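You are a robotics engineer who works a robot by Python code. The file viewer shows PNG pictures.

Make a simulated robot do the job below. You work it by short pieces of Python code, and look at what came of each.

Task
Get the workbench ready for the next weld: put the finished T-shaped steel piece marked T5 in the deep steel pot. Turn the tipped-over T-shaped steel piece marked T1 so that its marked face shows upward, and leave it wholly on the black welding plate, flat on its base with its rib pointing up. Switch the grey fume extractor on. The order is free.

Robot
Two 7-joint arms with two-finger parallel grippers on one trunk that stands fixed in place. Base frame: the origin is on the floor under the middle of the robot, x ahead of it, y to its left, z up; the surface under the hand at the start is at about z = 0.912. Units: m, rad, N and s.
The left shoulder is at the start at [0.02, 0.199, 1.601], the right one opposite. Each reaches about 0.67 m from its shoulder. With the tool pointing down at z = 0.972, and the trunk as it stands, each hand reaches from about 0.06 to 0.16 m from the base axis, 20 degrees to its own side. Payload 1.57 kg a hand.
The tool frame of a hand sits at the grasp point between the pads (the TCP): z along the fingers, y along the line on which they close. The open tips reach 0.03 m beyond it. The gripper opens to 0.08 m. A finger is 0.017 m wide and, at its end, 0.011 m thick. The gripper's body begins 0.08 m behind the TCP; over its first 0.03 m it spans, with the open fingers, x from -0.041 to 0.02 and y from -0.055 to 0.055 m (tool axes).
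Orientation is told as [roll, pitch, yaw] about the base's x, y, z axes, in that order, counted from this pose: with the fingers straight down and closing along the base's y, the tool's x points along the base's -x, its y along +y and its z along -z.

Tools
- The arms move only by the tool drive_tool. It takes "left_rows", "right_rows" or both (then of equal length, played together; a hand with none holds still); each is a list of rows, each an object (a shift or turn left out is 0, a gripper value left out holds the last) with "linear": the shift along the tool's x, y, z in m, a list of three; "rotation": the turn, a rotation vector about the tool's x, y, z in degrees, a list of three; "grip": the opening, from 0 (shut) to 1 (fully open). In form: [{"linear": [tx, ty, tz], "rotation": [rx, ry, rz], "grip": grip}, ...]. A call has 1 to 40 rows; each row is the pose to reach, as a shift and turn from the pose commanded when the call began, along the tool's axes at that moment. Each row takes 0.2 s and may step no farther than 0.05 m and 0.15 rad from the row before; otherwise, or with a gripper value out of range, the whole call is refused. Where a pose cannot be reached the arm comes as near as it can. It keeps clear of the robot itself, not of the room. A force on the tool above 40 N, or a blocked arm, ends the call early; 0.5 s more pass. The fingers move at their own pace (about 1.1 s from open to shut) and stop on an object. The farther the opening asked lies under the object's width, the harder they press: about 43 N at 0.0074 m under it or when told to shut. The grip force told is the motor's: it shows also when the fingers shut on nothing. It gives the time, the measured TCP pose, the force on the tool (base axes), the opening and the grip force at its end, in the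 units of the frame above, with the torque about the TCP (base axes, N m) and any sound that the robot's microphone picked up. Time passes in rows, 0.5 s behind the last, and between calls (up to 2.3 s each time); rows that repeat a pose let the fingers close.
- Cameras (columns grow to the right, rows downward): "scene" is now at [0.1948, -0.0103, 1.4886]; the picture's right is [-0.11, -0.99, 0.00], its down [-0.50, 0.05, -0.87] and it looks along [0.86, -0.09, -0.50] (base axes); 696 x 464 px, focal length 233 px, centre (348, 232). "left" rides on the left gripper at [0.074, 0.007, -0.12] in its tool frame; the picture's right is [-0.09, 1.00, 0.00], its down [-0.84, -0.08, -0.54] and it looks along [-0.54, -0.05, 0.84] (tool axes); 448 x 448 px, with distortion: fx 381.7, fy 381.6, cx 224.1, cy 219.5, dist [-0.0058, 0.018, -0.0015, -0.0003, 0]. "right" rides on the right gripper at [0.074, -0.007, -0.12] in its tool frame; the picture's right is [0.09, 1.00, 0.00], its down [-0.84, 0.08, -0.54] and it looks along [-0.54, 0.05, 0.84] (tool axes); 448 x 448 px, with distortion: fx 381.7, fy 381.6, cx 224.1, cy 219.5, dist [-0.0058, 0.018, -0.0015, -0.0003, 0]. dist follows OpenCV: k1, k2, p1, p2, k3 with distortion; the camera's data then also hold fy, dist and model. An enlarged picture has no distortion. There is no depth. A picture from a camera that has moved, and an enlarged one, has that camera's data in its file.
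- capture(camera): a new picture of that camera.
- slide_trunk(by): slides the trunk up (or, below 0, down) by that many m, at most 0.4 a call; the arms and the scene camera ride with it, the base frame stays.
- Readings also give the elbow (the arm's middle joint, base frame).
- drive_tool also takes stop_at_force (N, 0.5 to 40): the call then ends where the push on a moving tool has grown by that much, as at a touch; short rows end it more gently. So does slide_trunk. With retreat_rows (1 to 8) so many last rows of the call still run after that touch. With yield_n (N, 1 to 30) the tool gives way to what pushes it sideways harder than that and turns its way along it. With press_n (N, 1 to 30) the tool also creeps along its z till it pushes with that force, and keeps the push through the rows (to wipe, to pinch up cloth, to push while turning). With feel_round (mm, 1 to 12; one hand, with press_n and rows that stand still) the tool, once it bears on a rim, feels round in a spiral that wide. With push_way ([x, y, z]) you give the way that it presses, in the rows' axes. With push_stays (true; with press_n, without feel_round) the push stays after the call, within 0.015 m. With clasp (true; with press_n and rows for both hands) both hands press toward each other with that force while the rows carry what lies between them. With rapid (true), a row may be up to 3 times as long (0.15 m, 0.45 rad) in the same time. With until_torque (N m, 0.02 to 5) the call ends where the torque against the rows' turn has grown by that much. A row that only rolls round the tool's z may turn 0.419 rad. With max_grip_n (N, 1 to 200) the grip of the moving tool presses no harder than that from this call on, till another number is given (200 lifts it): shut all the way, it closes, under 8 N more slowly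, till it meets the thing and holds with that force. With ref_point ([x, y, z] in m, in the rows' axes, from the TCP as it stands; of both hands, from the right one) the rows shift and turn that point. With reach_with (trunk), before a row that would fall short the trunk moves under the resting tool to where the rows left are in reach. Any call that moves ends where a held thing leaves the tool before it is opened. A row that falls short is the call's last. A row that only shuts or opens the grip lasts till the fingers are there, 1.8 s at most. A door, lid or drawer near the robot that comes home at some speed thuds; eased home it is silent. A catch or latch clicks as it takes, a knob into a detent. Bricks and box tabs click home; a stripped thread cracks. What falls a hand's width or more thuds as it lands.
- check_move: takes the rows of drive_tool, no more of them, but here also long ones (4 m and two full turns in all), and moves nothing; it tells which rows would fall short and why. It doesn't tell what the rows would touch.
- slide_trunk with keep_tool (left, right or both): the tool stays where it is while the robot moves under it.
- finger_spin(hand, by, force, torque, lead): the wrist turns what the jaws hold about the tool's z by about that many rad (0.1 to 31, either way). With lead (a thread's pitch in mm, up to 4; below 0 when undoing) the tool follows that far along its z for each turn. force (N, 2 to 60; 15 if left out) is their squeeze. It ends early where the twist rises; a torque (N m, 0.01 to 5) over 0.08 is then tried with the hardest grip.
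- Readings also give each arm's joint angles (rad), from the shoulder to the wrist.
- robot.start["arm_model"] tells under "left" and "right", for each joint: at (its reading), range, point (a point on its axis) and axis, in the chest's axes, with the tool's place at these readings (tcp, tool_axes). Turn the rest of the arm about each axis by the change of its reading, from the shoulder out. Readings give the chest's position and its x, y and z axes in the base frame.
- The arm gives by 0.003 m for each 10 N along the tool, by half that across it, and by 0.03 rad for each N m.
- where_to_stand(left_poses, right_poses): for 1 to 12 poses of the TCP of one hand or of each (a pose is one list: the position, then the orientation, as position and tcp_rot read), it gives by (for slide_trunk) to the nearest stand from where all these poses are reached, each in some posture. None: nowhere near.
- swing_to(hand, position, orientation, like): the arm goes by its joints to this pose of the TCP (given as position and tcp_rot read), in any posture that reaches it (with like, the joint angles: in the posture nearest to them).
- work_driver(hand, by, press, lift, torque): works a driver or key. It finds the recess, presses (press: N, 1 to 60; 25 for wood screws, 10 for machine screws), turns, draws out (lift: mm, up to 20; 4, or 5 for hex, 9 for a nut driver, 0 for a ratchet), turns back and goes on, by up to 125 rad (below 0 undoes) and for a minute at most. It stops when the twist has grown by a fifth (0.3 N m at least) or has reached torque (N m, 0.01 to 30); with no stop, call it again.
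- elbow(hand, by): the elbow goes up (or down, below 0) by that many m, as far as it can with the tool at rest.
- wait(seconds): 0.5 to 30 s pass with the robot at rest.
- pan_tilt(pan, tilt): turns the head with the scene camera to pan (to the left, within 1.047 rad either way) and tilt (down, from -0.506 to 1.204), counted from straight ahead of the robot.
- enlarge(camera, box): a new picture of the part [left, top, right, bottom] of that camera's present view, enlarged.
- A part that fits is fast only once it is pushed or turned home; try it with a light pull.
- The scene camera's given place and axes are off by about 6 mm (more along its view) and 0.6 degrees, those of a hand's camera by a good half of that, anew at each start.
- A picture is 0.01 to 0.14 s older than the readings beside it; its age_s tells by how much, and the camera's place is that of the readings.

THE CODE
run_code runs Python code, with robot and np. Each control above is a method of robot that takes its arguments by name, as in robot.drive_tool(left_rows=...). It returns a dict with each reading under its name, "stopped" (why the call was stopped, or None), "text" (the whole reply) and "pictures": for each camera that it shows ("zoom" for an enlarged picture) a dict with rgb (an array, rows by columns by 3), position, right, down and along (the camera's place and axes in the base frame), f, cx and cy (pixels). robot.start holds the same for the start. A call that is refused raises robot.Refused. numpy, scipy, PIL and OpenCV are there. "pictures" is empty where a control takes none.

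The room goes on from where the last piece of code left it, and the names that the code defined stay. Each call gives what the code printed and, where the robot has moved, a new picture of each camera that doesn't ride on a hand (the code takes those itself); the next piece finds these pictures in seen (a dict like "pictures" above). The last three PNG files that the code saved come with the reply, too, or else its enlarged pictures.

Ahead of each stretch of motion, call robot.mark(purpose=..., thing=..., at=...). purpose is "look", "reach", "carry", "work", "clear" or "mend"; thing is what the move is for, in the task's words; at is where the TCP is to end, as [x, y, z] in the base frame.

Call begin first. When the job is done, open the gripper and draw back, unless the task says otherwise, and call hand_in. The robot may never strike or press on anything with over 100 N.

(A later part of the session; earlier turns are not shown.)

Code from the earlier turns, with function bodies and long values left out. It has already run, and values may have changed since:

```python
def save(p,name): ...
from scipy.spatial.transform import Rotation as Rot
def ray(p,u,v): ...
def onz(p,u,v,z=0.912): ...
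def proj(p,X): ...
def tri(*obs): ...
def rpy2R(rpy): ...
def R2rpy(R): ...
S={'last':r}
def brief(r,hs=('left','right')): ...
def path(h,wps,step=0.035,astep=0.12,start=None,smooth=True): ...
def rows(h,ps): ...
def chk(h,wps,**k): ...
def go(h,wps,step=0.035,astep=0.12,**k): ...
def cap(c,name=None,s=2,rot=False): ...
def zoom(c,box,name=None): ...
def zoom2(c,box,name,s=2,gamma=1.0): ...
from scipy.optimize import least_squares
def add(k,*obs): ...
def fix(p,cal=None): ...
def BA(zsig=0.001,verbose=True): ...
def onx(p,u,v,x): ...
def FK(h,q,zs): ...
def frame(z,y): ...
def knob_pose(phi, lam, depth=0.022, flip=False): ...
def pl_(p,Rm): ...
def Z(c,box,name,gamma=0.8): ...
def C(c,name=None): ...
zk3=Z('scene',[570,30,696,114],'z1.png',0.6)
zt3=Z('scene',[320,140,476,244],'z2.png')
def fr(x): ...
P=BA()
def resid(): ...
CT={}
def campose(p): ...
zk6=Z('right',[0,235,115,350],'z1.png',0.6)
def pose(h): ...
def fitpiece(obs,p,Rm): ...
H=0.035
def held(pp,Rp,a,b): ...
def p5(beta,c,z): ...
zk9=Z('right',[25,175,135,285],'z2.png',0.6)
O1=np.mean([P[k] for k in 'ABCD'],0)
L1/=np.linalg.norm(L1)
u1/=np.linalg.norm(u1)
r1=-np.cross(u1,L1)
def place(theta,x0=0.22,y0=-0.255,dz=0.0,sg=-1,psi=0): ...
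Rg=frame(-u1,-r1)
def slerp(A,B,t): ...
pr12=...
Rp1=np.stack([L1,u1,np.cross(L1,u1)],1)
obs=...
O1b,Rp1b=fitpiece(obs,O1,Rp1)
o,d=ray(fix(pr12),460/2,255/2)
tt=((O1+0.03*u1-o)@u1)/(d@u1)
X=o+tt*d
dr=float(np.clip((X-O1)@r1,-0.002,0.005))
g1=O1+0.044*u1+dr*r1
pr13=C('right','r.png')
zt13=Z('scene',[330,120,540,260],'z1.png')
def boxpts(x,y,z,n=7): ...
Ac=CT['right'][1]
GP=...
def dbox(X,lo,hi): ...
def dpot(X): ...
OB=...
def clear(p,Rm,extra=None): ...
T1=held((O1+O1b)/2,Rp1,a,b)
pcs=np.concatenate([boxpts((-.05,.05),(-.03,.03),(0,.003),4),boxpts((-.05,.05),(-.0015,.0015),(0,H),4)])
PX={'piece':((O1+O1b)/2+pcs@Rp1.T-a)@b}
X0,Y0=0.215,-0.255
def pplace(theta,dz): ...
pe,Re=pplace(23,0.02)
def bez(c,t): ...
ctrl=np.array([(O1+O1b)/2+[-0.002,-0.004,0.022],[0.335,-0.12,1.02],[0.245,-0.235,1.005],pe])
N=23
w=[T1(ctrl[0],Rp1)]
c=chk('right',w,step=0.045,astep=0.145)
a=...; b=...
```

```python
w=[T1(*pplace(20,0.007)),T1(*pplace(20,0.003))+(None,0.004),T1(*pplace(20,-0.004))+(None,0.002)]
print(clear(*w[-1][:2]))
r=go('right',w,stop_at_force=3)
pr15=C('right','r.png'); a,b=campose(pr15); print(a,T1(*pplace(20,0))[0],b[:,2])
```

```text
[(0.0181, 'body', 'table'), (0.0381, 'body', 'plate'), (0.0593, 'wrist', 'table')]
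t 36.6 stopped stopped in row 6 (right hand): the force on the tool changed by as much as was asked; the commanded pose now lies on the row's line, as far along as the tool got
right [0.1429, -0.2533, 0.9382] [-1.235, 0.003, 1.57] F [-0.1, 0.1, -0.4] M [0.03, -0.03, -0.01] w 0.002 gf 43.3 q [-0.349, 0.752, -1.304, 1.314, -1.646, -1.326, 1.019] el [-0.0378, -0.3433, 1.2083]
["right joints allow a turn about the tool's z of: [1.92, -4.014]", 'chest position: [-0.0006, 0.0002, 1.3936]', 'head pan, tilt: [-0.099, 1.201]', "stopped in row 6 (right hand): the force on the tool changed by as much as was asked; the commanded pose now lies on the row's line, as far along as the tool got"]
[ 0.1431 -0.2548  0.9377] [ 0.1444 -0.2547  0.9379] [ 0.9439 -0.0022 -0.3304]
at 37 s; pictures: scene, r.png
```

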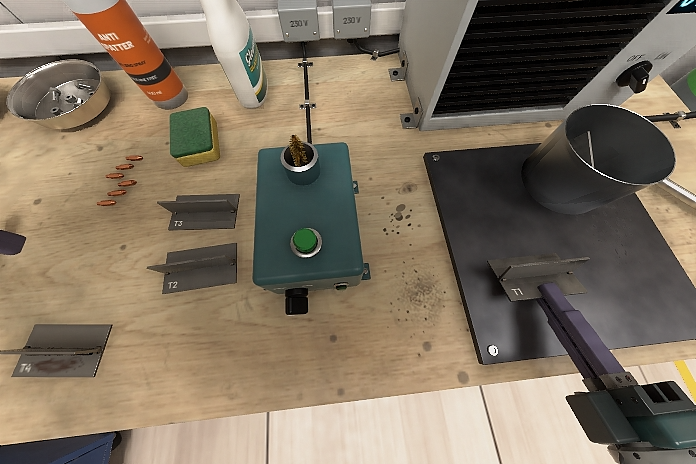

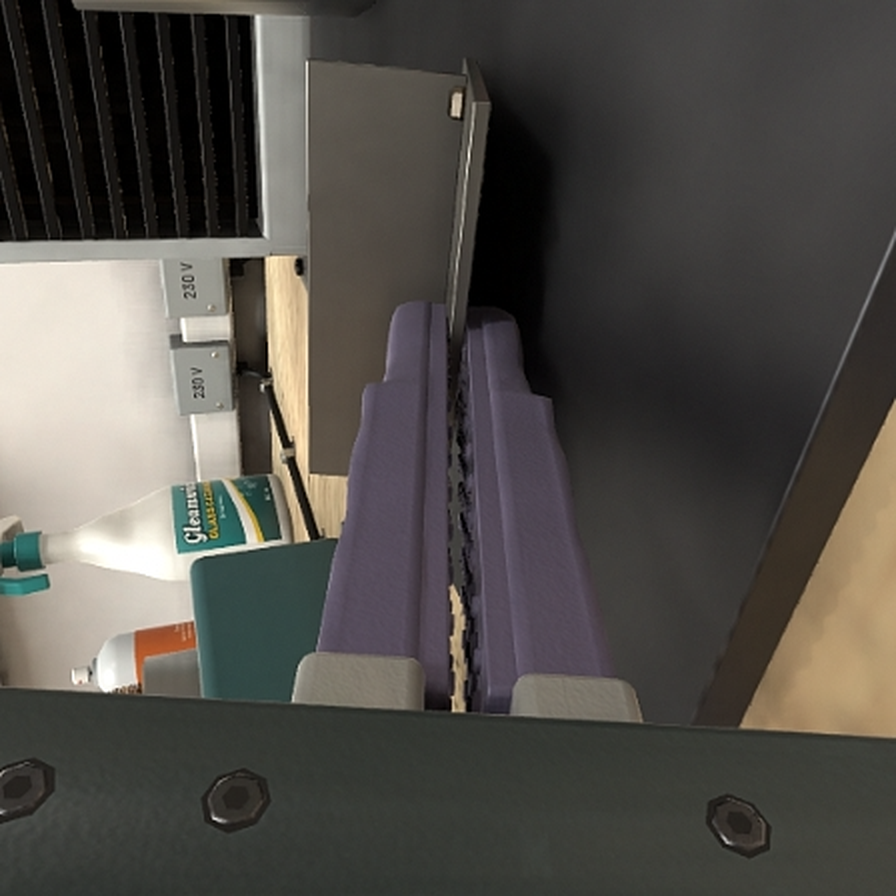

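```python
a,b=pose('right')
a1=a-0.0035*b[:,1]
tipl=np.array([0,0.007+0.011,0.03]); tip=a1+b@tipl; print(tip)
def wd(dx,dth,dz=0):
    Rm=Rot.from_euler('y',dth,degrees=True).as_matrix()@b; return tip+[dx,0,dz]-Rm@tipl,Rm
w=[(a-0.0018*b[:,1],b,0.175),(a1,b,0.175),wd(-0.002,5),wd(-0.006,10),wd(-0.011,14),wd(-0.017,16),wd(-0.024,17),wd(-0.033,18,0.002),wd(-0.042,19,0.008)]
c=chk('right',w)
if 'every row' in c['text']:
    robot.mark(purpose='clear',thing='tipped-over T-shaped steel piece marked T1',at=w[-1][0].tolist())
    r=go('right',w)
    pr16=C('right','r.png'); zt16=Z('scene',[440,220,650,360],'z1.png')
```

```text
[ 0.1667 -0.2548  0.9141]
9 rows: every row is in reach
t 38.9 stopped None
right [0.1116, -0.2541, 0.9564] [-0.894, -0.001, 1.57] F [0.1, 0.7, -0.4] M [0.0, 0.0, -0.01] w 0.0145 gf 0.1 q [-0.459, 1.035, -1.279, 1.854, -1.312, -1.148, 0.681] el [-0.0373, -0.3931, 1.2639]
["right joints allow a turn about the tool's z of: [2.269, -3.665]", 'chest position: [-0.0006, 0.0002, 1.3937]', 'head pan, tilt: [-0.099, 1.201]']
at 39 s; pictures: scene, r.png, z1.png
```

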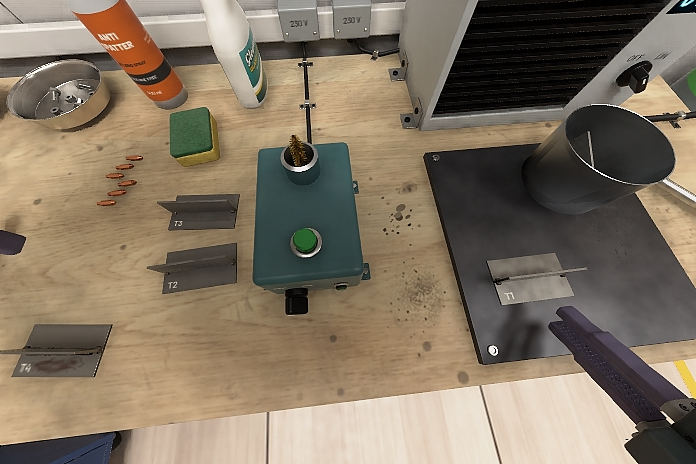

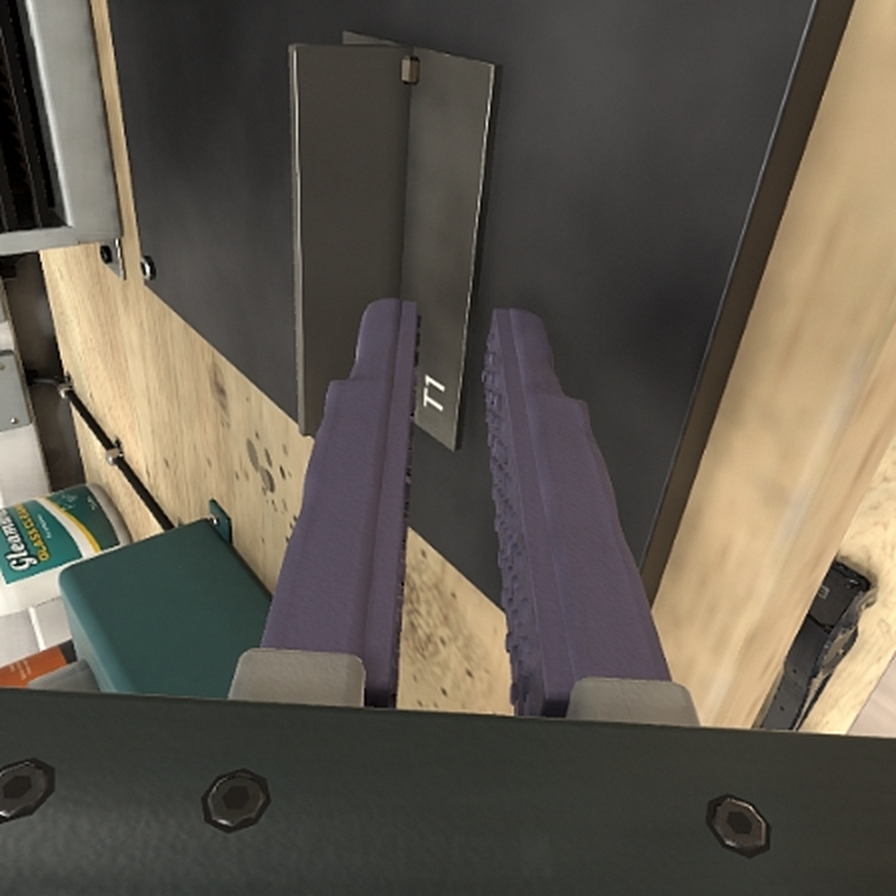

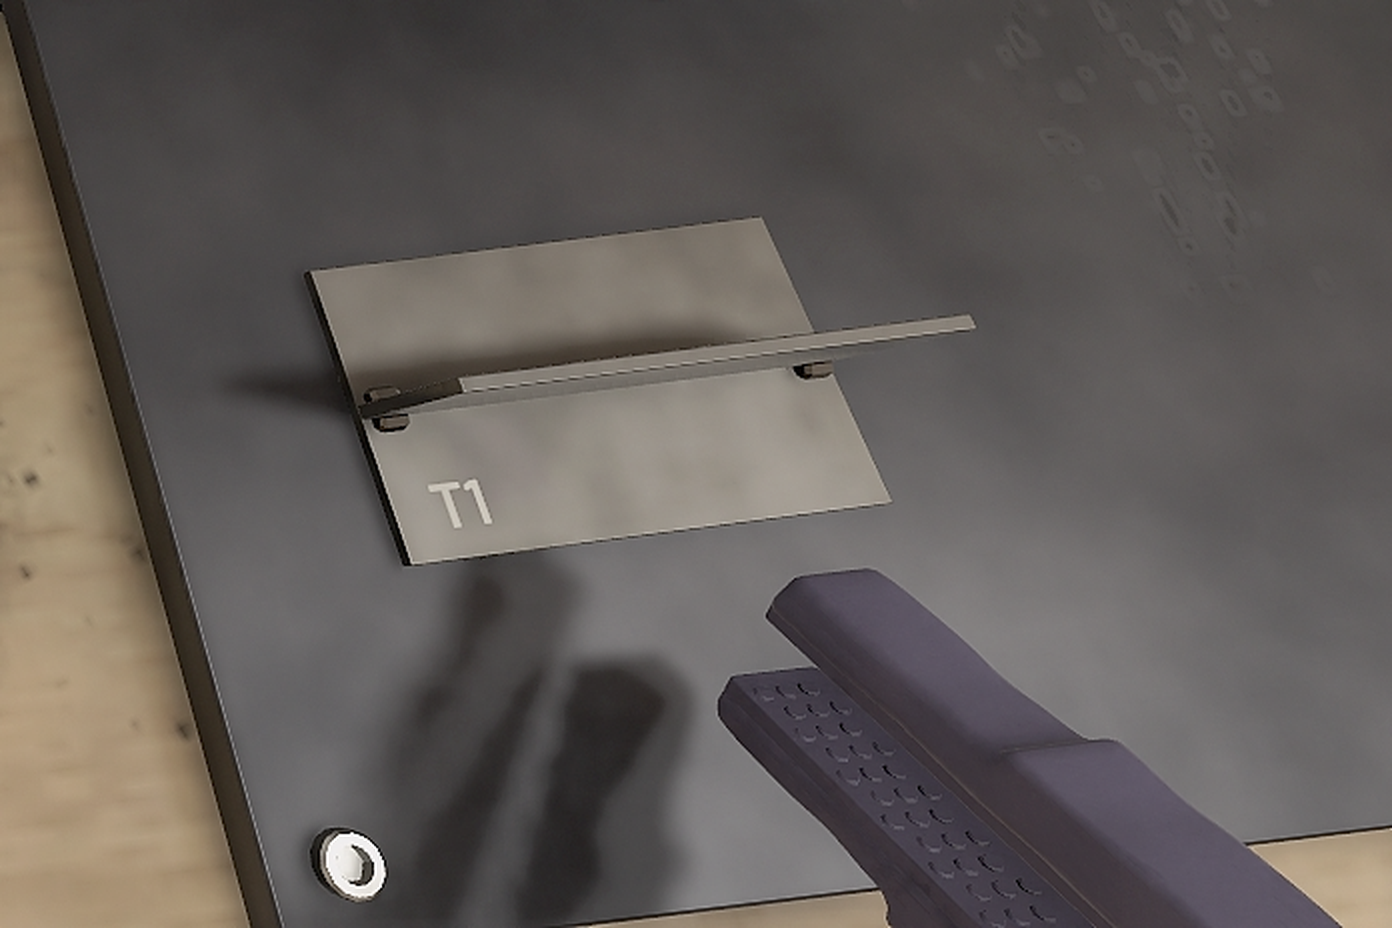

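```python
print('T1',[onz(fix(zt16),u/2,v/2,0.915) for u,v in ((311,271),(762,217),(891,501),(412,564))])
for n,o in dict(m_in=((zk6,452,365),(zk9,382,375),(zk3,815,598)),m_out=((zk6,508,428),(zk9,452,462),(zk3,826,544)),N=((zk6,56,800),(zk9,126,670),(zk3,1110,251)),F=((zk6,514,808),(zk9,531,689),(zk3,829,273))).items():
    print(n,tri(*[(fix(p),u/2,v/2) for p,u,v in o]),tri(*[(fix(p),u/2,v/2) for p,u,v in o[:2]]))
d9=[(440,221),(520,238),(585,285),(625,390),(600,480),(530,553),(420,586),(330,566),(262,505),(238,420),(255,345)]
d6=[(560,385),(620,404),(665,445),(320,459),(275,510),(257,575)]
def frk(x): return [np.linalg.norm(onx(fix(p),u/2,v/2,x[0])[1:]-x[1:3])-x[3] for p,l in ((zk9,d9),(zk6,d6),(zk3,[(560,627),(620,619),(890,445),(912,400)])) for u,v in l]
s=least_squares(frk,[0.457,-0.473,0.987,0.017]); print('disc',s.x,np.abs(s.fun).max())
for n,(u,v) in dict(end1=(245,195),end2=(478,487),sideA=(310,400),sideB=(420,312)).items(): print(n,onx(fix(zk9),u/2,v/2,0.4365))
KN=np.array([0.444,s.x[1],s.x[2]])
for ph in (-45,-30,-15,0,15,30,45):
    for l in (20,30,40,50,55,60):
        p,Rm=knob_pose(ph,l,0.023); wr=p-0.21*Rm[:,2]; hd=np.linalg.norm(wr[:2]-[0.0194,-0.1987])
        print(ph,l,clear(p,Rm)[0],'max shoulder z',round(wr[2]+np.sqrt(max(0,0.45**2-hd**2)),3) if hd<0.45 else None)
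```

```text
T1 [array([ 0.2153, -0.2037,  0.915 ]), array([ 0.2167, -0.3035,  0.915 ]), array([ 0.1575, -0.304 ,  0.915 ]), array([ 0.1559, -0.2046,  0.915 ])]
m_in (array([ 0.4351, -0.4692,  0.9924]), [0.0006, 0.0009, 0.0005]) (array([ 0.4352, -0.4692,  0.992 ]), [0.0007, 0.0007])
m_out (array([ 0.4357, -0.4621,  0.9996]), [0.0008, 0.0008, 0.0007]) (array([ 0.4353, -0.4619,  0.9994]), [0.0007, 0.0007])
N (array([ 0.4661, -0.5006,  1.0148]), [0.0008, 0.0008, 0.0004]) (array([ 0.4658, -0.5004,  1.0148]), [0.0008, 0.0008])
F (array([ 0.4661, -0.4621,  1.0143]), [0.0006, 0.0007, 0.0006]) (array([ 0.466, -0.462,  1.014]), [0.0006, 0.0006])
disc [ 0.4582 -0.473   0.9886  0.0181] 0.0011118880533385854
end1 [ 0.4365 -0.4839  0.9759]
end2 [ 0.4365 -0.459   1.0011]
sideA [ 0.4365 -0.4748  0.9943]
sideB [ 0.4365 -0.4667  0.9857]
-45 20 (-0.0225, 'body', 'pot') max shoulder z 1.381
-45 30 (-0.0217, 'body', 'pot') max shoulder z 1.412
-45 40 (-0.0174, 'body', 'pot') max shoulder z 1.431
-45 50 (-0.0066, 'body', 'pot') max shoulder z 1.439
-45 55 (-0.0018, 'body', 'pot') max shoulder z 1.437
-45 60 (0.0027, 'body', 'pot') max shoulder z 1.432
-30 20 (-0.0153, 'body', 'pot') max shoulder z 1.382
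-30 30 (-0.0123, 'body', 'pot') max shoulder z 1.415
-30 40 (0.0021, 'body', 'pot') max shoulder z 1.438
-30 50 (0.0153, 'body', 'pot') max shoulder z 1.448
-30 55 (0.0212, 'body', 'pot') max shoulder z 1.447
-30 60 (0.0266, 'body', 'pot') max shoulder z 1.442
-15 20 (-0.0105, 'body', 'pot') max shoulder z 1.375
-15 30 (0.0043, 'body', 'pot') max shoulder z 1.406
-15 40 (0.0205, 'body', 'pot') max shoulder z 1.427
-15 50 (0.0351, 'body', 'pot') max shoulder z 1.435
-15 55 (0.0407, 'cam', 'pot') max shoulder z 1.432
-15 60 (0.035, 'body', 'ext') max shoulder z 1.425
0 20 (-0.0035, 'cam', 'torch') max shoulder z 1.36
0 30 (0.0197, 'body', 'pot') max shoulder z 1.384
0 40 (0.0364, 'body', 'pot') max shoulder z 1.397
0 50 (0.0459, 'cam', 'pot') max shoulder z 1.394
0 55 (0.0445, 'body', 'ext') max shoulder z 1.386
0 60 (0.035, 'body', 'ext') max shoulder z 1.37
15 20 (0.0054, 'cam', 'torch') max shoulder z 1.336
15 30 (0.0206, 'cam', 'torch') max shoulder z 1.346
15 40 (0.0443, 'cam', 'pot') max shoulder z 1.343
15 50 (0.0538, 'body', 'ext') max shoulder z 1.317
15 55 (0.0445, 'body', 'ext') max shoulder z 1.287
15 60 (0.035, 'body', 'ext') max shoulder z 1.214
30 20 (0.0139, 'cam', 'torch') max shoulder z 1.306
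30 30 (0.0152, 'cam', 'torch') max shoulder z 1.295
30 40 (0.0396, 'cam', 'torch') max shoulder z 1.26
30 50 (0.0538, 'body', 'ext') max shoulder z None
30 55 (0.0445, 'body', 'ext') max shoulder z None
30 60 (0.035, 'body', 'ext') max shoulder z None
45 20 (0.0145, 'cam', 'pot') max shoulder z 1.27
45 30 (0.0171, 'cam', 'torch') max shoulder z 1.231
45 40 (0.0309, 'cam', 'torch') max shoulder z None
45 50 (0.0497, 'cam', 'torch') max shoulder z None
45 55 (0.0445, 'body', 'ext') max shoulder z None
45 60 (0.035, 'body', 'ext') max shoulder z None
at 39 s; pictures: none, as the robot has not moved
```

```python
a13,b13=campose(pr13)
for u,v in ((826,300),(1022,638),(968,270),(1147,636)):
    o,d=ray(fix(zt13),u/2,v/2); o=b13.T@(o-a13); d=b13.T@d; print(o+d*(0.02-o[0])/d[0])
KN=np.array([0.4445,-0.4733,0.988])
sched=[(-45,66),(-35,63),(-25,59),(-15,55),(-5,51),(5,46.5),(15,42),(25,37),(35,32),(45,27.5)]
turn=[knob_pose(ph,l,0.023) for ph,l in sched]
for s_,(p,Rm) in zip(sched,turn): print(s_,clear(p,Rm)[:2],round(np.linalg.norm(p-0.21*Rm[:,2]-[0.0194,-0.1987,1.22]),3))
pk,Rk=turn[0]; pre=pk-0.05*Rk[:,2]
a,b=pose('right')
ctrl=np.array([a,a+[0.0,-0.01,0.12],pre+[-0.13,0.03,0.09],pre])
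N=20
wk=[(bez(ctrl,i/N),slerp(b,Rk,min(1,i/(N-1))),0.35) for i in range(1,N+1)]
GPf={'fingers':boxpts((-.009,.009),(-.03,.03),(-.08,.03))}
OB['T1']=lambda X:dbox(X,[0.155,-0.305,0.9],[0.217,-0.203,0.948])
for p,Rm,_ in wk: print(p,round(np.linalg.norm(p-0.21*Rm[:,2]-[0.0194,-0.1987,1.3936]),3),clear(p,Rm,GPf)[:2])
c=chk('right',wk,step=0.048,astep=0.145)
up=np.array([0,0,0.175])
ps=[(p,Rm,None) for p,Rm,_ in wk]+[(pre+up,Rk,None)]+[(p+up,Rm,None) for p,Rm in turn]
print(robot.check_move(right_rows=rows('right',ps))['text'])
al,bl=pose('left'); c=chk('left',[(al+up,bl)])
```

```text
[ 0.02    0.0404 -0.0821]
[ 0.02   -0.0375 -0.0823]
[ 0.02    0.0405 -0.1024]
[ 0.02   -0.0375 -0.1013]
(-45, 66) [(0.0069, 'body', 'pot'), (0.0229, 'body', 'ext')] 0.362
(-35, 63) [(0.0212, 'body', 'pot'), (0.0287, 'body', 'ext')] 0.361
(-25, 59) [(0.0324, 'body', 'pot'), (0.0364, 'body', 'ext')] 0.363
(-15, 55) [(0.0403, 'cam', 'pot'), (0.0412, 'body', 'pot')] 0.371
(-5, 51) [(0.0434, 'cam', 'pot'), (0.0474, 'body', 'pot')] 0.384
(5, 46.5) [(0.0452, 'cam', 'pot'), (0.0507, 'body', 'pot')] 0.397
(15, 42) [(0.0456, 'cam', 'pot'), (0.0528, 'body', 'pot')] 0.411
(25, 37) [(0.0347, 'cam', 'torch'), (0.0436, 'cam', 'pot')] 0.424
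(35, 32) [(0.0177, 'cam', 'torch'), (0.0376, 'cam', 'pot')] 0.434
(45, 27.5) [(0.0171, 'cam', 'torch'), (0.0252, 'body', 'torch')] 0.442
[ 0.1151 -0.2551  0.9739] 0.301 [(0.0171, 'fingers', 'T1'), (0.0196, 'fingers', 'plate')]
[ 0.1188 -0.2592  0.9903] 0.285 [(0.0238, 'fingers', 'T1'), (0.0359, 'fingers', 'plate')]
[ 0.1247 -0.2648  1.0054] 0.269 [(0.0279, 'fingers', 'T1'), (0.0509, 'fingers', 'plate')]
[ 0.1327 -0.2717  1.0194] 0.254 [(0.0331, 'fingers', 'T1'), (0.0648, 'fingers', 'plate')]
[ 0.1426 -0.2798  1.032 ] 0.24 [(0.0423, 'fingers', 'T1'), (0.0774, 'fingers', 'plate')]
[ 0.1543 -0.2889  1.0434] 0.227 [(0.0526, 'fingers', 'T1'), (0.0886, 'fingers', 'plate')]
[ 0.1676 -0.2988  1.0534] 0.217 [(0.0625, 'fingers', 'T1'), (0.0876, 'fingers', 'pot')]
[ 0.1824 -0.3094  1.0619] 0.209 [(0.0717, 'fingers', 'T1'), (0.0785, 'fingers', 'pot')]
[ 0.1984 -0.3205  1.069 ] 0.205 [(0.0671, 'fingers', 'pot'), (0.0805, 'fingers', 'T1')]
[ 0.2156 -0.3319  1.0746] 0.205 [(0.0535, 'fingers', 'pot'), (0.0888, 'fingers', 'T1')]
[ 0.2338 -0.3435  1.0785] 0.209 [(0.0416, 'fingers', 'pot'), (0.0993, 'fingers', 'T1')]
[ 0.2527 -0.355   1.0809] 0.217 [(0.0361, 'fingers', 'pot'), (0.1116, 'fingers', 'T1')]
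[ 0.2724 -0.3664  1.0816] 0.23 [(0.0354, 'fingers', 'pot'), (0.1136, 'body', 'pot')]
[ 0.2925 -0.3773  1.0805] 0.247 [(0.0344, 'fingers', 'pot'), (0.099, 'body', 'pot')]
[ 0.3129 -0.3878  1.0777] 0.267 [(0.0315, 'fingers', 'pot'), (0.0855, 'body', 'pot')]
[ 0.3336 -0.3975  1.0731] 0.29 [(0.0269, 'fingers', 'pot'), (0.0751, 'body', 'pot')]
[ 0.3543 -0.4064  1.0665] 0.314 [(0.0203, 'fingers', 'pot'), (0.0688, 'body', 'pot')]
[ 0.3748 -0.4143  1.0581] 0.341 [(0.0143, 'fingers', 'pot'), (0.0612, 'body', 'pot')]
[ 0.395  -0.4209  1.0476] 0.369 [(0.0191, 'fingers', 'pot'), (0.0475, 'fingers', 'ext')]
[ 0.4148 -0.4261  1.0352] 0.393 [(0.024, 'fingers', 'pot'), (0.0278, 'fingers', 'ext')]
20 rows: every row is in reach
every row is in reach
6 rows: left hand would fall short: row 6 (row 6: the arm would meet the robot's body; short by 0.017 m and 0.0 rad; the last pose is in reach with the trunk moved by 0.05 m; with reach_with the robot looks for a place from which the rows are in reach)
at 39 s; pictures: scene
```

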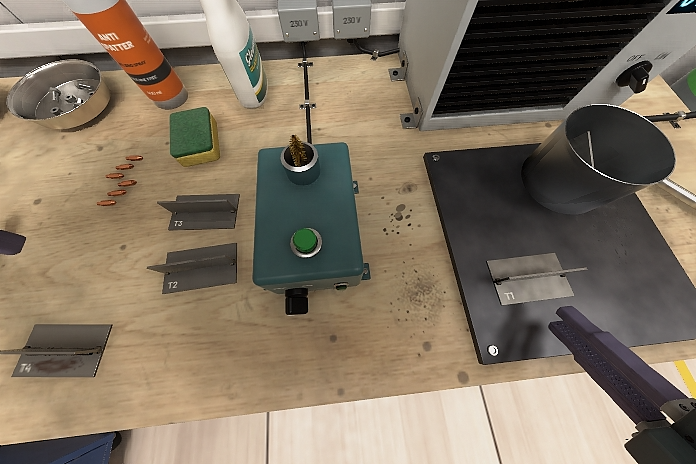

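```python
GP['body']=boxpts((-.041,.02),(-.043,.043),(-.122,-.08))
sched=[(-45,60),(-35,58),(-25,55.5),(-15,52.5),(-5,49),(5,45),(15,41),(25,37),(35,32.5),(45,28)]
turn=[knob_pose(ph,l,0.023) for ph,l in sched]
pk,Rk=turn[0]; pre=pk-0.05*Rk[:,2]; print(clear(pk,Rk))
a,b=pose('right')
ctrl=np.array([a,a+[0.0,-0.07,0.115],pre+[-0.12,0.005,0.09],pre])
N=18
wk=[(bez(ctrl,i/N),slerp(b,Rk,(i/N)**1.15),0.35) for i in range(1,N+1)]
print(min(np.linalg.norm(p-0.21*Rm[:,2]-[0.0194,-0.1987,1.3936]) for p,Rm,_ in wk),sorted(clear(p,Rm,GPf)[0] for p,Rm,_ in wk)[:4])
print(max(np.linalg.norm(wk[i+1][0]-wk[i][0]) for i in range(N-1)),max(np.linalg.norm(Rot.from_matrix(wk[i+1][1]@wk[i][1].T).as_rotvec()) for i in range(N-1)))
al,bl=pose('left'); wl=[(al+np.array([0.02,0.01,0.13])*(3*(i/N)**2-2*(i/N)**3),bl,None) for i in range(1,N+1)]
c=robot.check_move(right_rows=rows('right',wk),left_rows=rows('left',wl)); print(c['text'])
ps=wk+[(pre+up,Rk,None)]+[(p+up,Rm,None) for p,Rm in turn]
c2=robot.check_move(right_rows=rows('right',ps)); print(c2['text'])
ok='every row' in c['text'] and 'every row' in c2['text'] and min(clear(p,Rm,GPf)[0][0] for p,Rm,_ in wk)>0.012
if ok:
    robot.mark(purpose='reach',thing='knob of the grey fume extractor',at=pk.tolist())
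    r=robot.drive_tool(right_rows=rows('right',wk),left_rows=rows('left',wl)); S['last']=r; brief(r)
    pr17=C('right','r.png')
```

```text
[(0.0106, 'body', 'pot'), (0.0198, 'cam', 'pot'), (0.0345, 'body', 'ext')]
0.2262382579808548 [(0.0164, 'fingers', 'pot'), (0.0175, 'fingers', 'pot'), (0.0176, 'fingers', 'T1'), (0.0186, 'fingers', 'pot')]
0.024686373702435906 0.07787862238389691
every row is in reach
every row is in reach
t 43.0 stopped None
left [0.2698, 0.3413, 1.1934] [0.0, -0.001, -0.001] F [-1.2, -0.1, 0.3] M [0.02, 0.04, -0.02] w 0.08 gf 0.0 q [1.026, 1.463, -0.946, 2.033, 1.557, -1.67, 0.552] el [0.0696, 0.435, 1.3819]
right [0.4042, -0.4296, 1.0348] [-0.863, -0.365, 0.389] F [0.1, 0.2, -1.1] M [0.02, -0.02, 0.0] w 0.0286 gf 0.1 q [0.347, 0.82, -0.712, 1.471, -0.087, -1.187, 0.501] el [0.0978, -0.3636, 1.2341]
["left joints allow a turn about the tool's z of: [3.491, -2.443]", "right joints allow a turn about the tool's z of: [3.84, -4.363]", 'chest position: [-0.0006, 0.0002, 1.3937]', 'head pan, tilt: [-0.099, 1.201]']
at 43 s; pictures: scene, r.png
```

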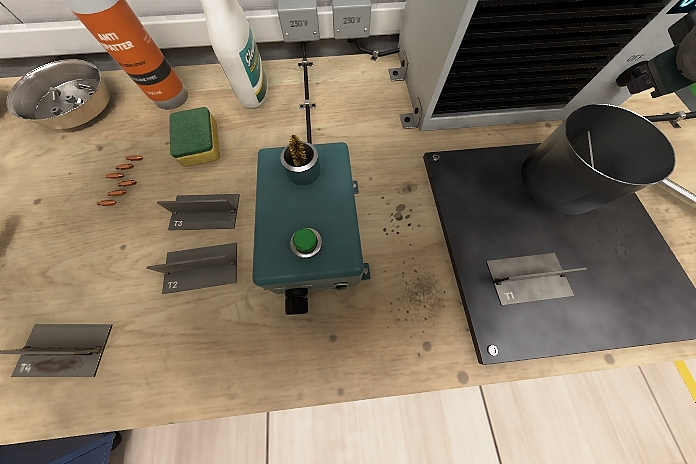

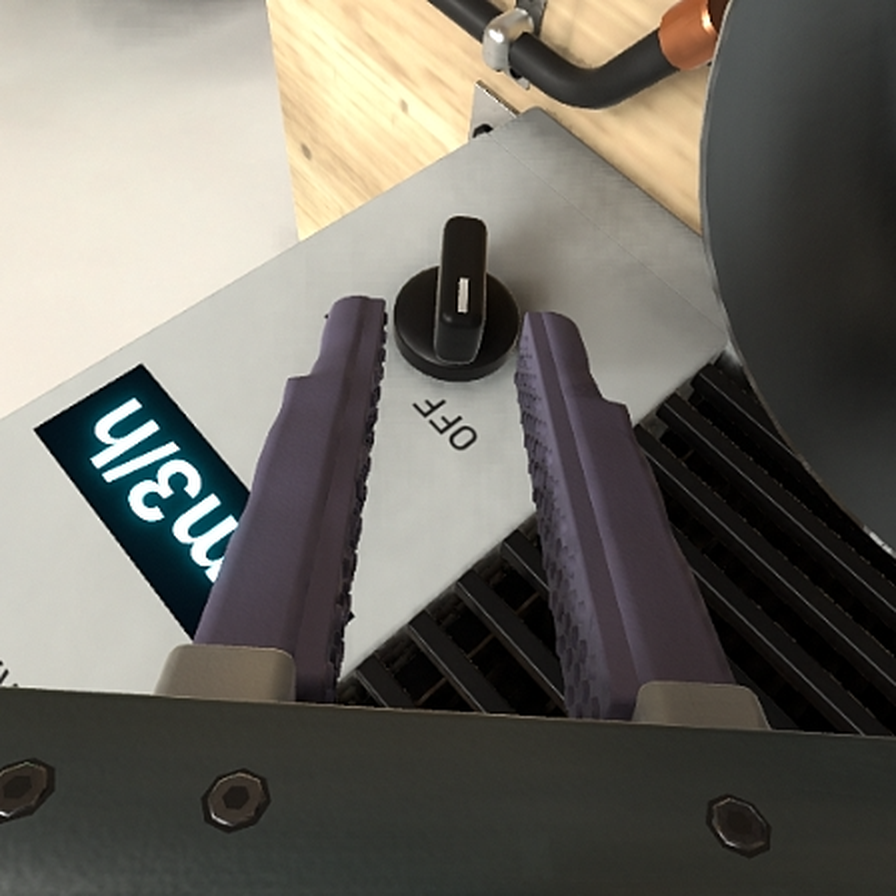

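```python
r=robot.pan_tilt(pan=-0.75,tilt=0.45); S['last']=r; print(r['head pan, tilt'])
r=robot.slide_trunk(by=-0.175,keep_tool='right'); S['last']=r; brief(r)
pr18=C('right','r.png'); a,b=campose(pr18); print(a,pre,R2rpy(b),R2rpy(Rk))
zk18=Z('right',[170,90,290,210],'z1.png',0.6)
c=chk('right',turn,step=0.05,astep=0.145)
```

```text
[-0.75, 0.45]
t 47.9 stopped None
left [0.2691, 0.341, 1.0177] [0.0, -0.001, -0.001] F [0.4, -0.5, -0.1] M [-0.02, 0.02, 0.01] w 0.08 gf 0.1 q [1.019, 1.461, -0.941, 2.033, 1.555, -1.669, 0.552] el [0.0685, 0.4324, 1.2058]
right [0.4045, -0.4288, 1.034] [-0.863, -0.365, 0.389] F [-0.1, 0.7, 0.1] M [-0.02, 0.0, 0.01] w 0.0286 gf 0.0 q [0.569, 1.082, -0.553, 1.948, 0.295, -1.635, 0.248] el [0.1071, -0.4064, 1.1257]
['chest position: [0.0002, 0.0005, 1.2171]', 'head pan, tilt: [-0.75, 0.45]']
[ 0.4072 -0.4302  1.035 ] [ 0.408  -0.4286  1.0327] [-0.8627 -0.3633  0.3904] [-0.8571 -0.3614  0.3876]
20 rows: every row is in reach
at 48 s; pictures: scene, r.png, z1.png
```

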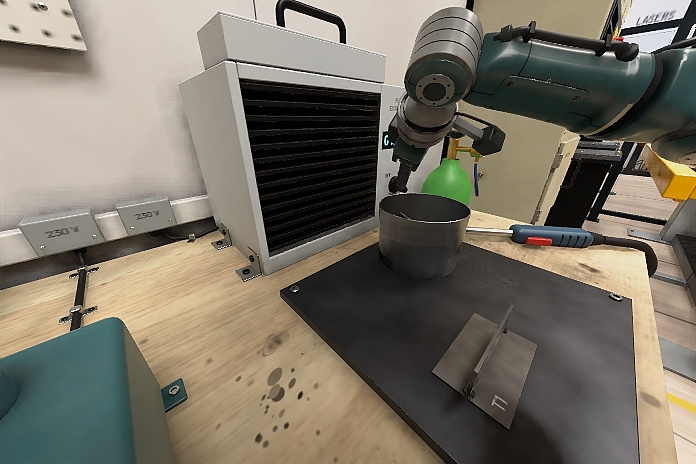

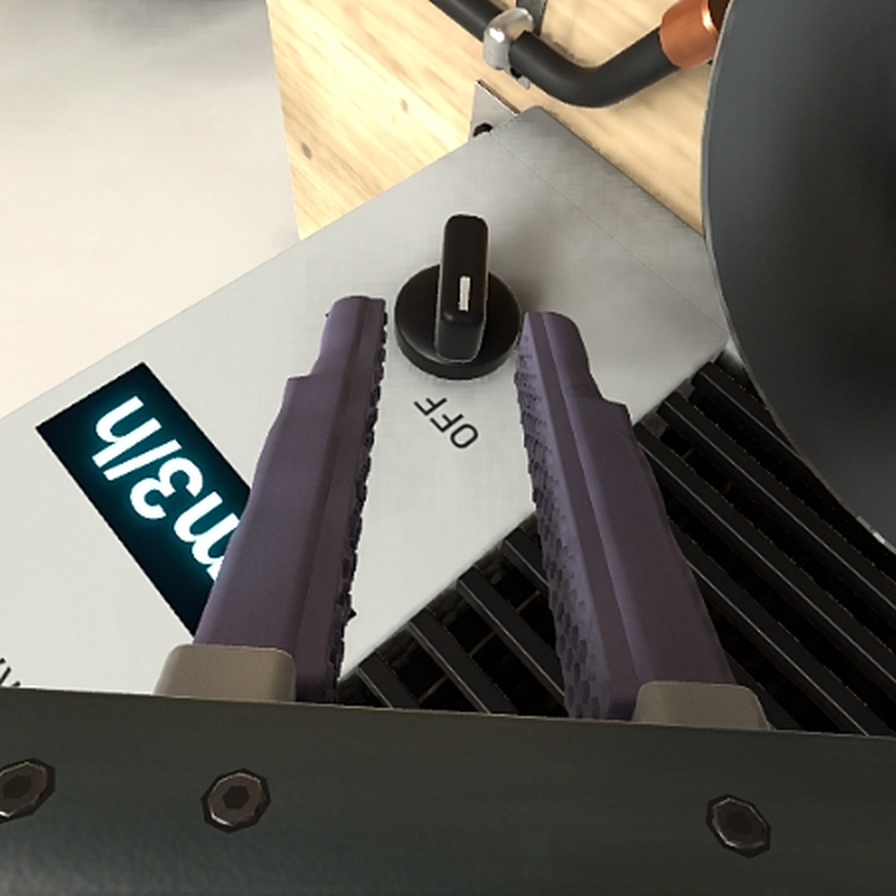

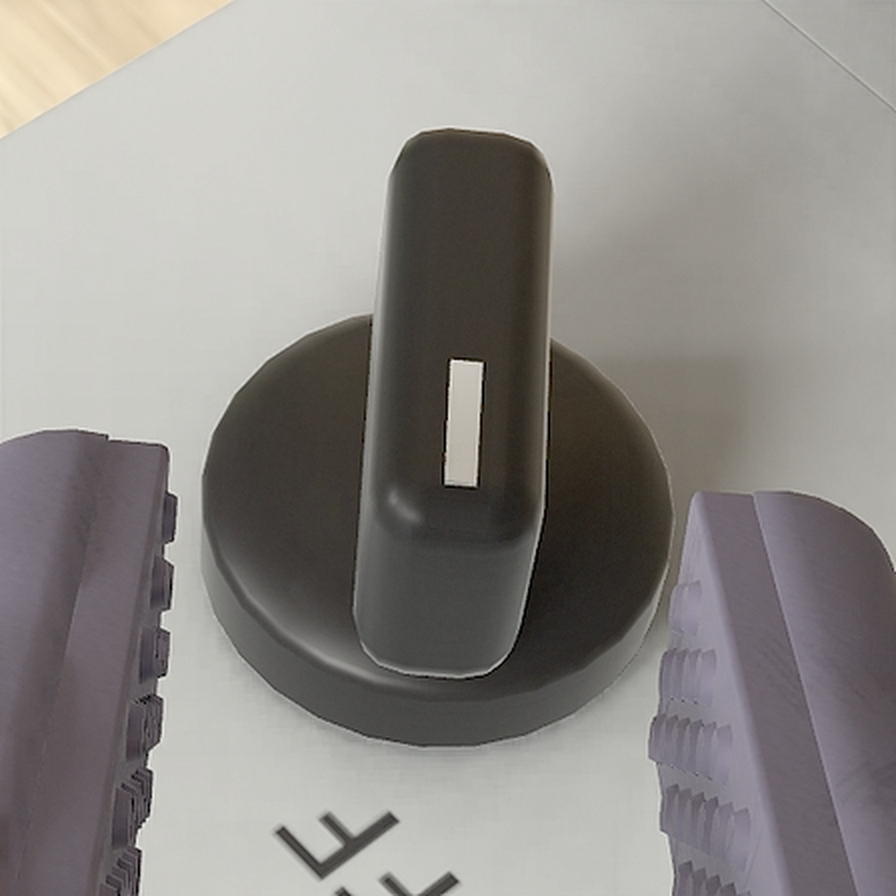

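```python
CT['right']=(np.array([0.074,-0.007,-0.12]),CT['right'][1]); CT['left']=(np.array([0.074,0.007,-0.12]),CT['left'][1])
def pose(h,v=False):
    s=S['last']; a1,b1=campose(C(h)); a2,b2=np.array(s[h+'_position']),rpy2R(s[h+'_tcp_rot']); a3,b3,_=FK(h,s[h+'_joint angles'],s['chest position'][2])
    if v: print(a1,a2,a3)
    return (a1+a2+a3)/3,Rot.from_matrix([b1,b2,b3]).mean().as_matrix()
a,b=pose('right',True)
q=dict(zk18); q['position']=a+b@CT['right'][0]; q['right'],q['down'],q['along']=(b@CT['right'][1]).T
mi,mo=[onx(fix(q),u/2,v/2,0.4353) for u,v in ((467,360),(461,486))]; print(mi,mo)
off=(mi+mo)/2-np.array([0.4353,-0.4656,0.9959]); print('offset',off)
assert np.linalg.norm(off)<0.004
KN=np.array([0.4445,-0.4733,0.988])+off
pk,Rk=knob_pose(-45,60,0.023)
r=go('right',[(pk-0.008*Rk[:,2],Rk,0.35,0.016),(pk,Rk,0.3),(pk,Rk,0.0)],max_grip_n=15)
pr19=C('right','r.png'); a,b=pose('right',True); print(a-pk)
z=Z('scene',[340,110,505,220],'z1.png',0.6)
```

```text
[ 0.4073 -0.4288  1.0349] [ 0.4045 -0.4288  1.034 ] [ 0.4044 -0.4291  1.034 ]
[ 0.4353 -0.468   0.992 ] [ 0.4353 -0.4605  0.9994]
offset [ 0.      0.0013 -0.0002]
t 50.2 stopped None
right [0.4317, -0.4588, 1.001] [-0.854, -0.358, 0.384] F [-4.7, 0.5, 1.8] M [0.03, -0.01, -0.02] w 0.0122 gf 18.4 q [0.588, 1.011, -0.585, 1.688, 0.248, -1.433, 0.19] el [0.1142, -0.3937, 1.1135]
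["right joints allow a turn about the tool's z of: [5.411, -3.491]", 'chest position: [-0.0002, 0.0004, 1.217]', 'head pan, tilt: [-0.75, 0.45]']
[ 0.4325 -0.457   1.0014] [ 0.4317 -0.4588  1.001 ] [ 0.4315 -0.4571  1.0006]
[-0.0011  0.0002 -0.0009]
at 50 s; pictures: scene, r.png, z1.png
```

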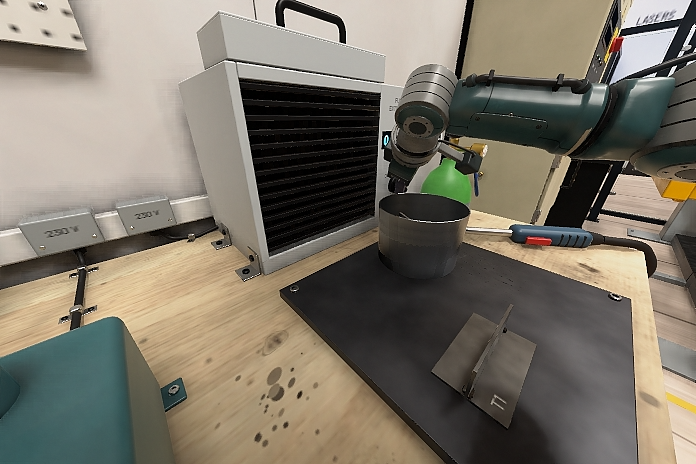

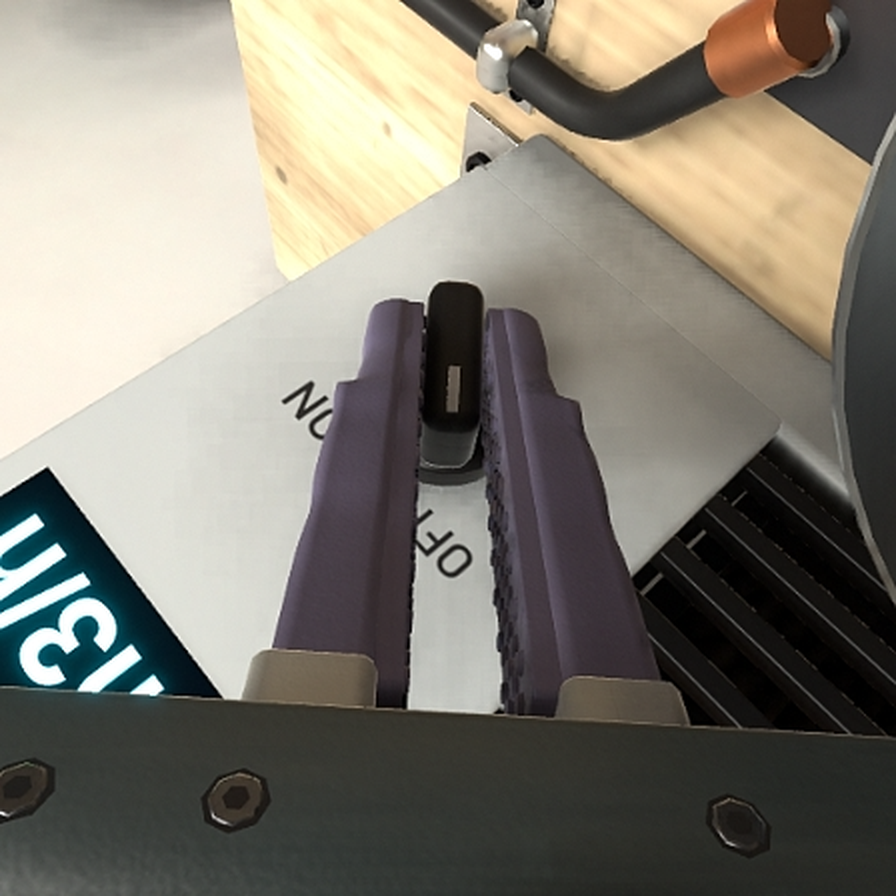

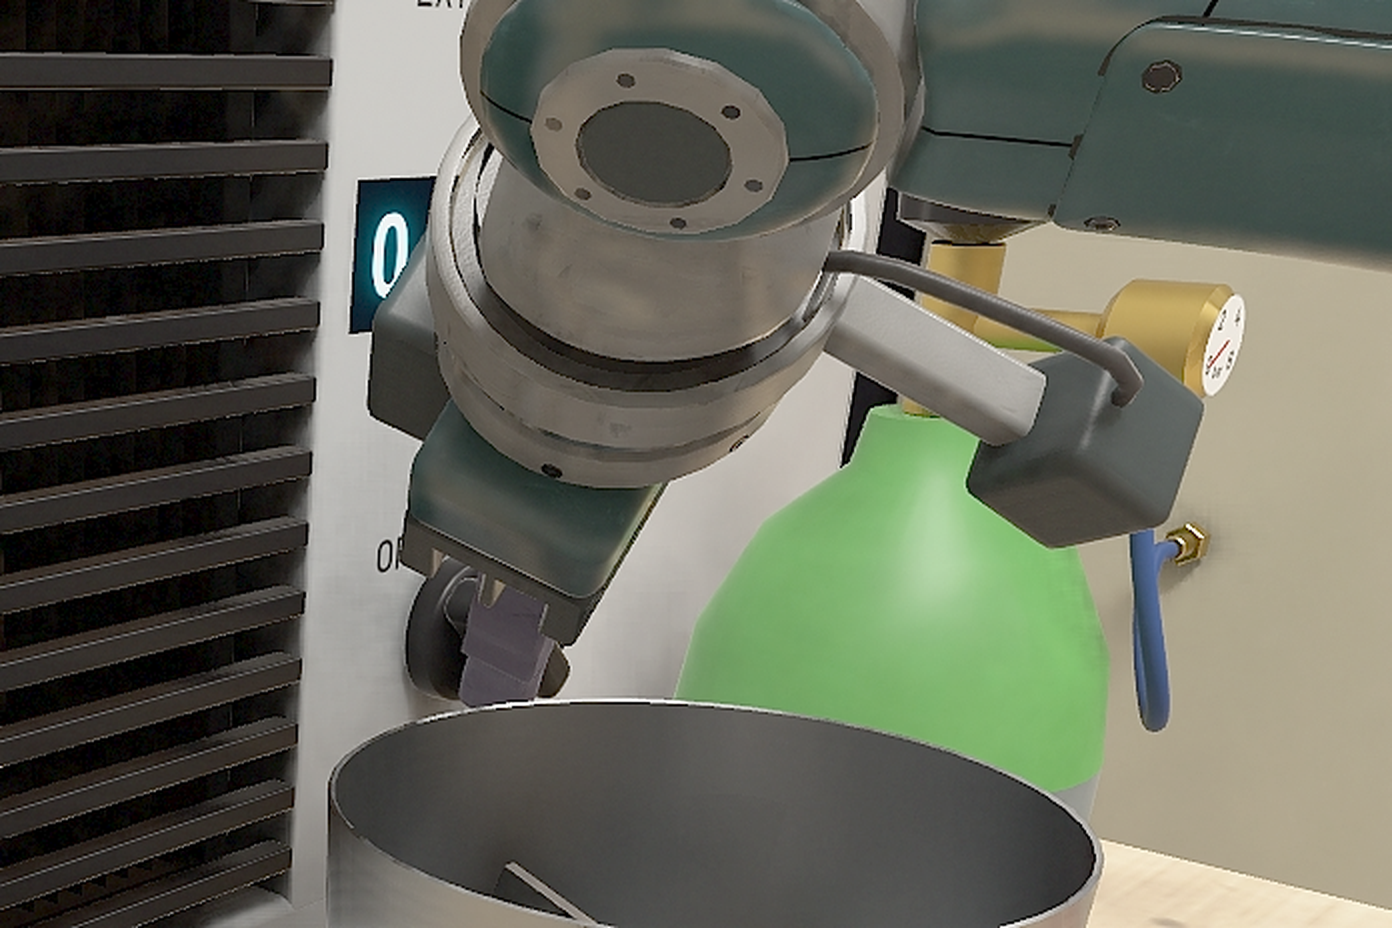

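```python
a,b=pose('right'); KN=a+0.023*b[:,2]+[-0.001,0,0]; print(KN)
sched=[(-41,59.3),(-35,58),(-28,56.3),(-21,54.4),(-14,52.2),(-7,49.8),(0,47.1),(7,44.3),(14,41.4),(21,38.5),(28,35.5),(34,33),(39,30.8),(43,29),(45,28.3)]
turn=[knob_pose(ph,l,0.023) for ph,l in sched]
c=chk('right',turn,astep=0.145)
if 'every row' in c['text']:
    robot.mark(purpose='work',thing='knob of the grey fume extractor',at=turn[-1][0].tolist())
    r=go('right',turn,astep=0.145,until_torque=0.8)
    pr20=C('right','r.png'); z=Z('scene',[340,90,535,220],'z1.png',0.6)
```

```text
[ 0.4423 -0.4717  0.9869]
15 rows: every row is in reach
t 53.5 stopped None
right [0.4229, -0.4766, 0.996] [1.13, -0.672, -0.909] F [-1.3, 9.8, 4.1] M [0.02, 0.13, 0.14] w 0.0123 gf 18.6 q [0.271, 0.946, 0.229, 0.85, 1.984, -1.08, -0.585] el [0.0822, -0.3963, 1.0925]
["right joints allow a turn about the tool's z of: [3.84, -2.443]", 'chest position: [-0.0009, 0.0009, 1.2176]', 'head pan, tilt: [-0.75, 0.45]', 'heard: click']
at 54 s; pictures: scene, r.png, z1.png
```

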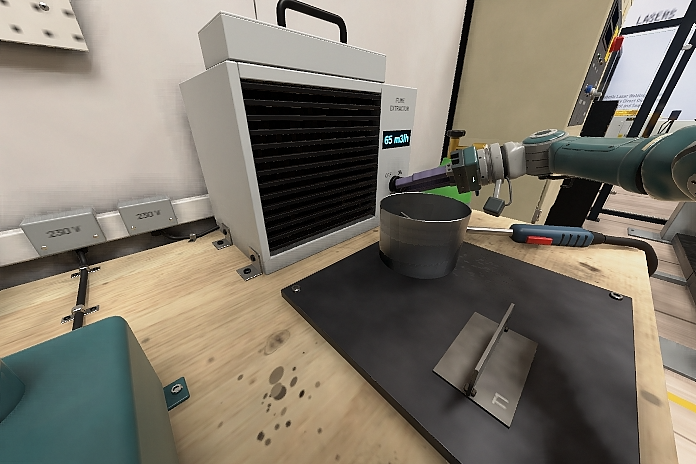

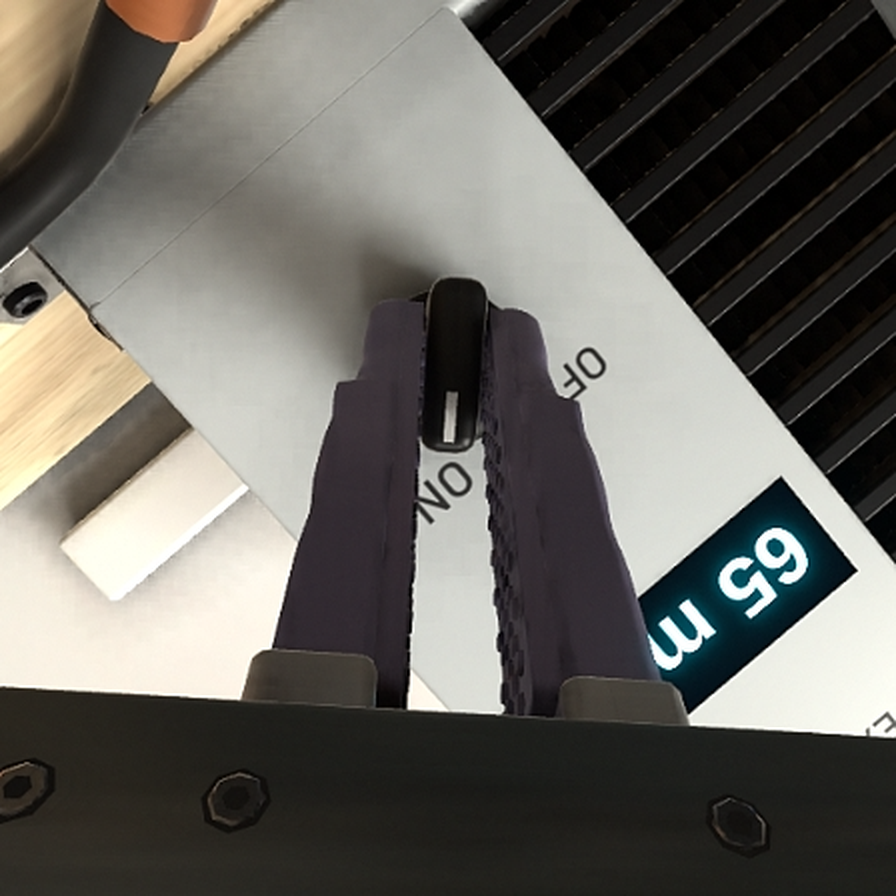

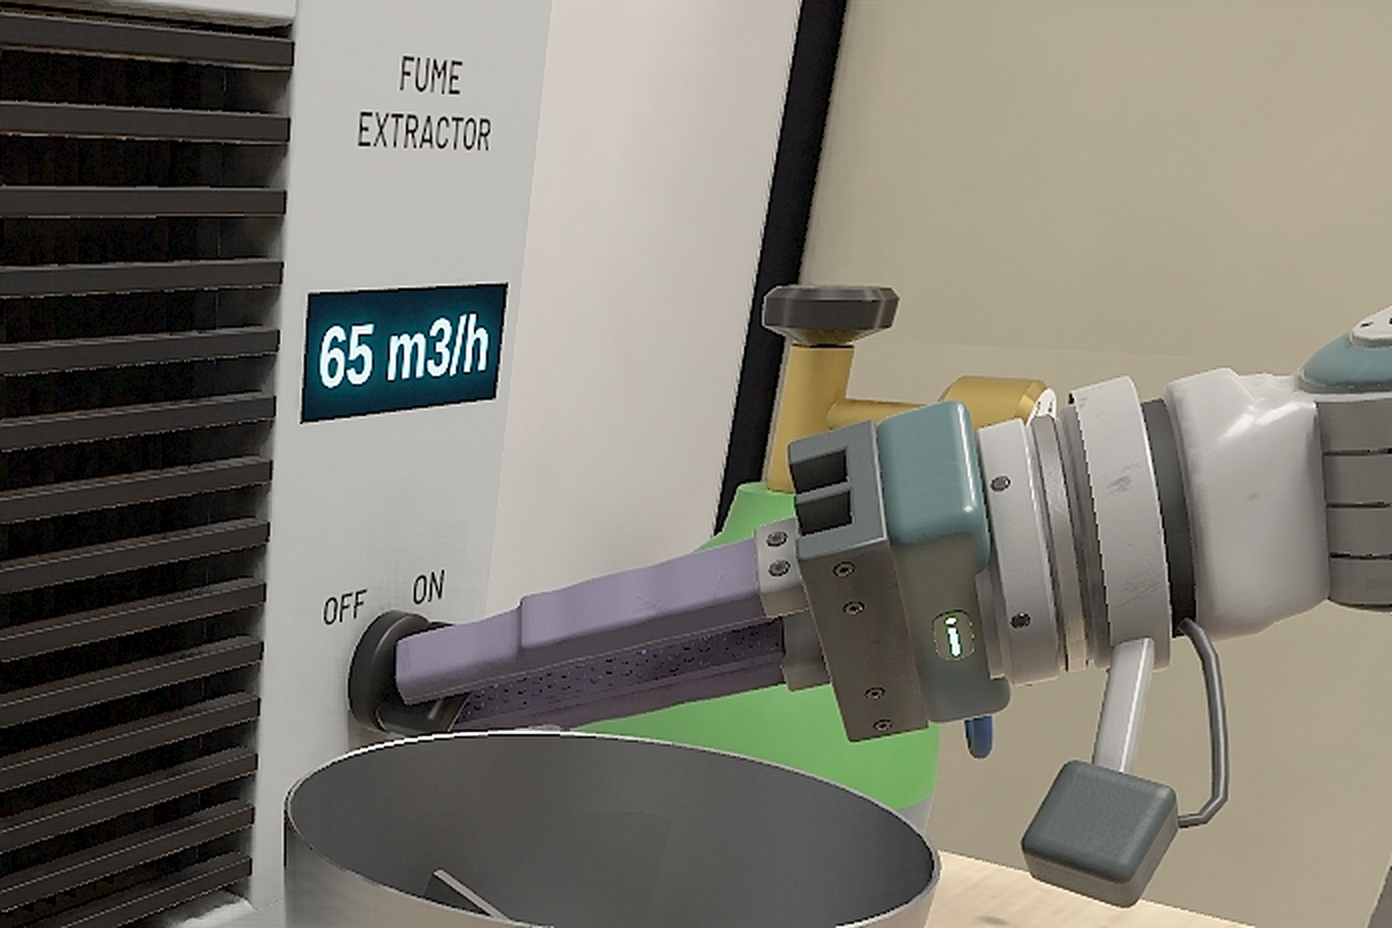

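```python
a,b=pose('right')
w=[(a,b,0.45),(a-0.03*b[:,2],b,0.6,0.015),(a+[-0.06,-0.012,0.04],b,1.0,0.025),(a+[-0.095,-0.005,0.11],b,1.0,0.03)]
print([clear(x[0],x[1],{'fingers':boxpts((-.009,.009),(-.056,.056),(-.08,.03))})[:2] for x in w])
c=chk('right',w)
if 'every row' in c['text']:
    robot.mark(purpose='clear',thing='knob of the grey fume extractor',at=w[-1][0].tolist())
    r=go('right',w,max_grip_n=200)
    pr21=C('right','r.png'); z=Z('scene',[330,110,585,280],'z1.png',0.7); pl21=C('left','l.png')
```

```text
[[(0.0021, 'fingers', 'torch'), (0.0087, 'fingers', 'ext')], [(0.006, 'fingers', 'torch'), (0.0182, 'cam', 'torch')], [(0.036, 'fingers', 'torch'), (0.0461, 'cam', 'torch')], [(0.091, 'fingers', 'pot'), (0.1037, 'fingers', 'ext')]]
9 rows: every row is in reach
t 60.2 stopped None
right [0.3272, -0.4841, 1.1046] [1.127, -0.672, -0.916] F [0.3, -0.1, 0.4] M [0.02, 0.0, 0.02] w 0.0797 gf 0.1 q [-0.517, 1.018, 1.021, 1.452, 2.033, -1.168, -0.178] el [-0.0209, -0.4138, 1.1185]
["right joints allow a turn about the tool's z of: [3.491, -2.793]", 'chest position: [-0.0001, 0.0, 1.2173]', 'head pan, tilt: [-0.75, 0.45]']
at 62 s; pictures: scene, r.png, z1.png, l.png
```

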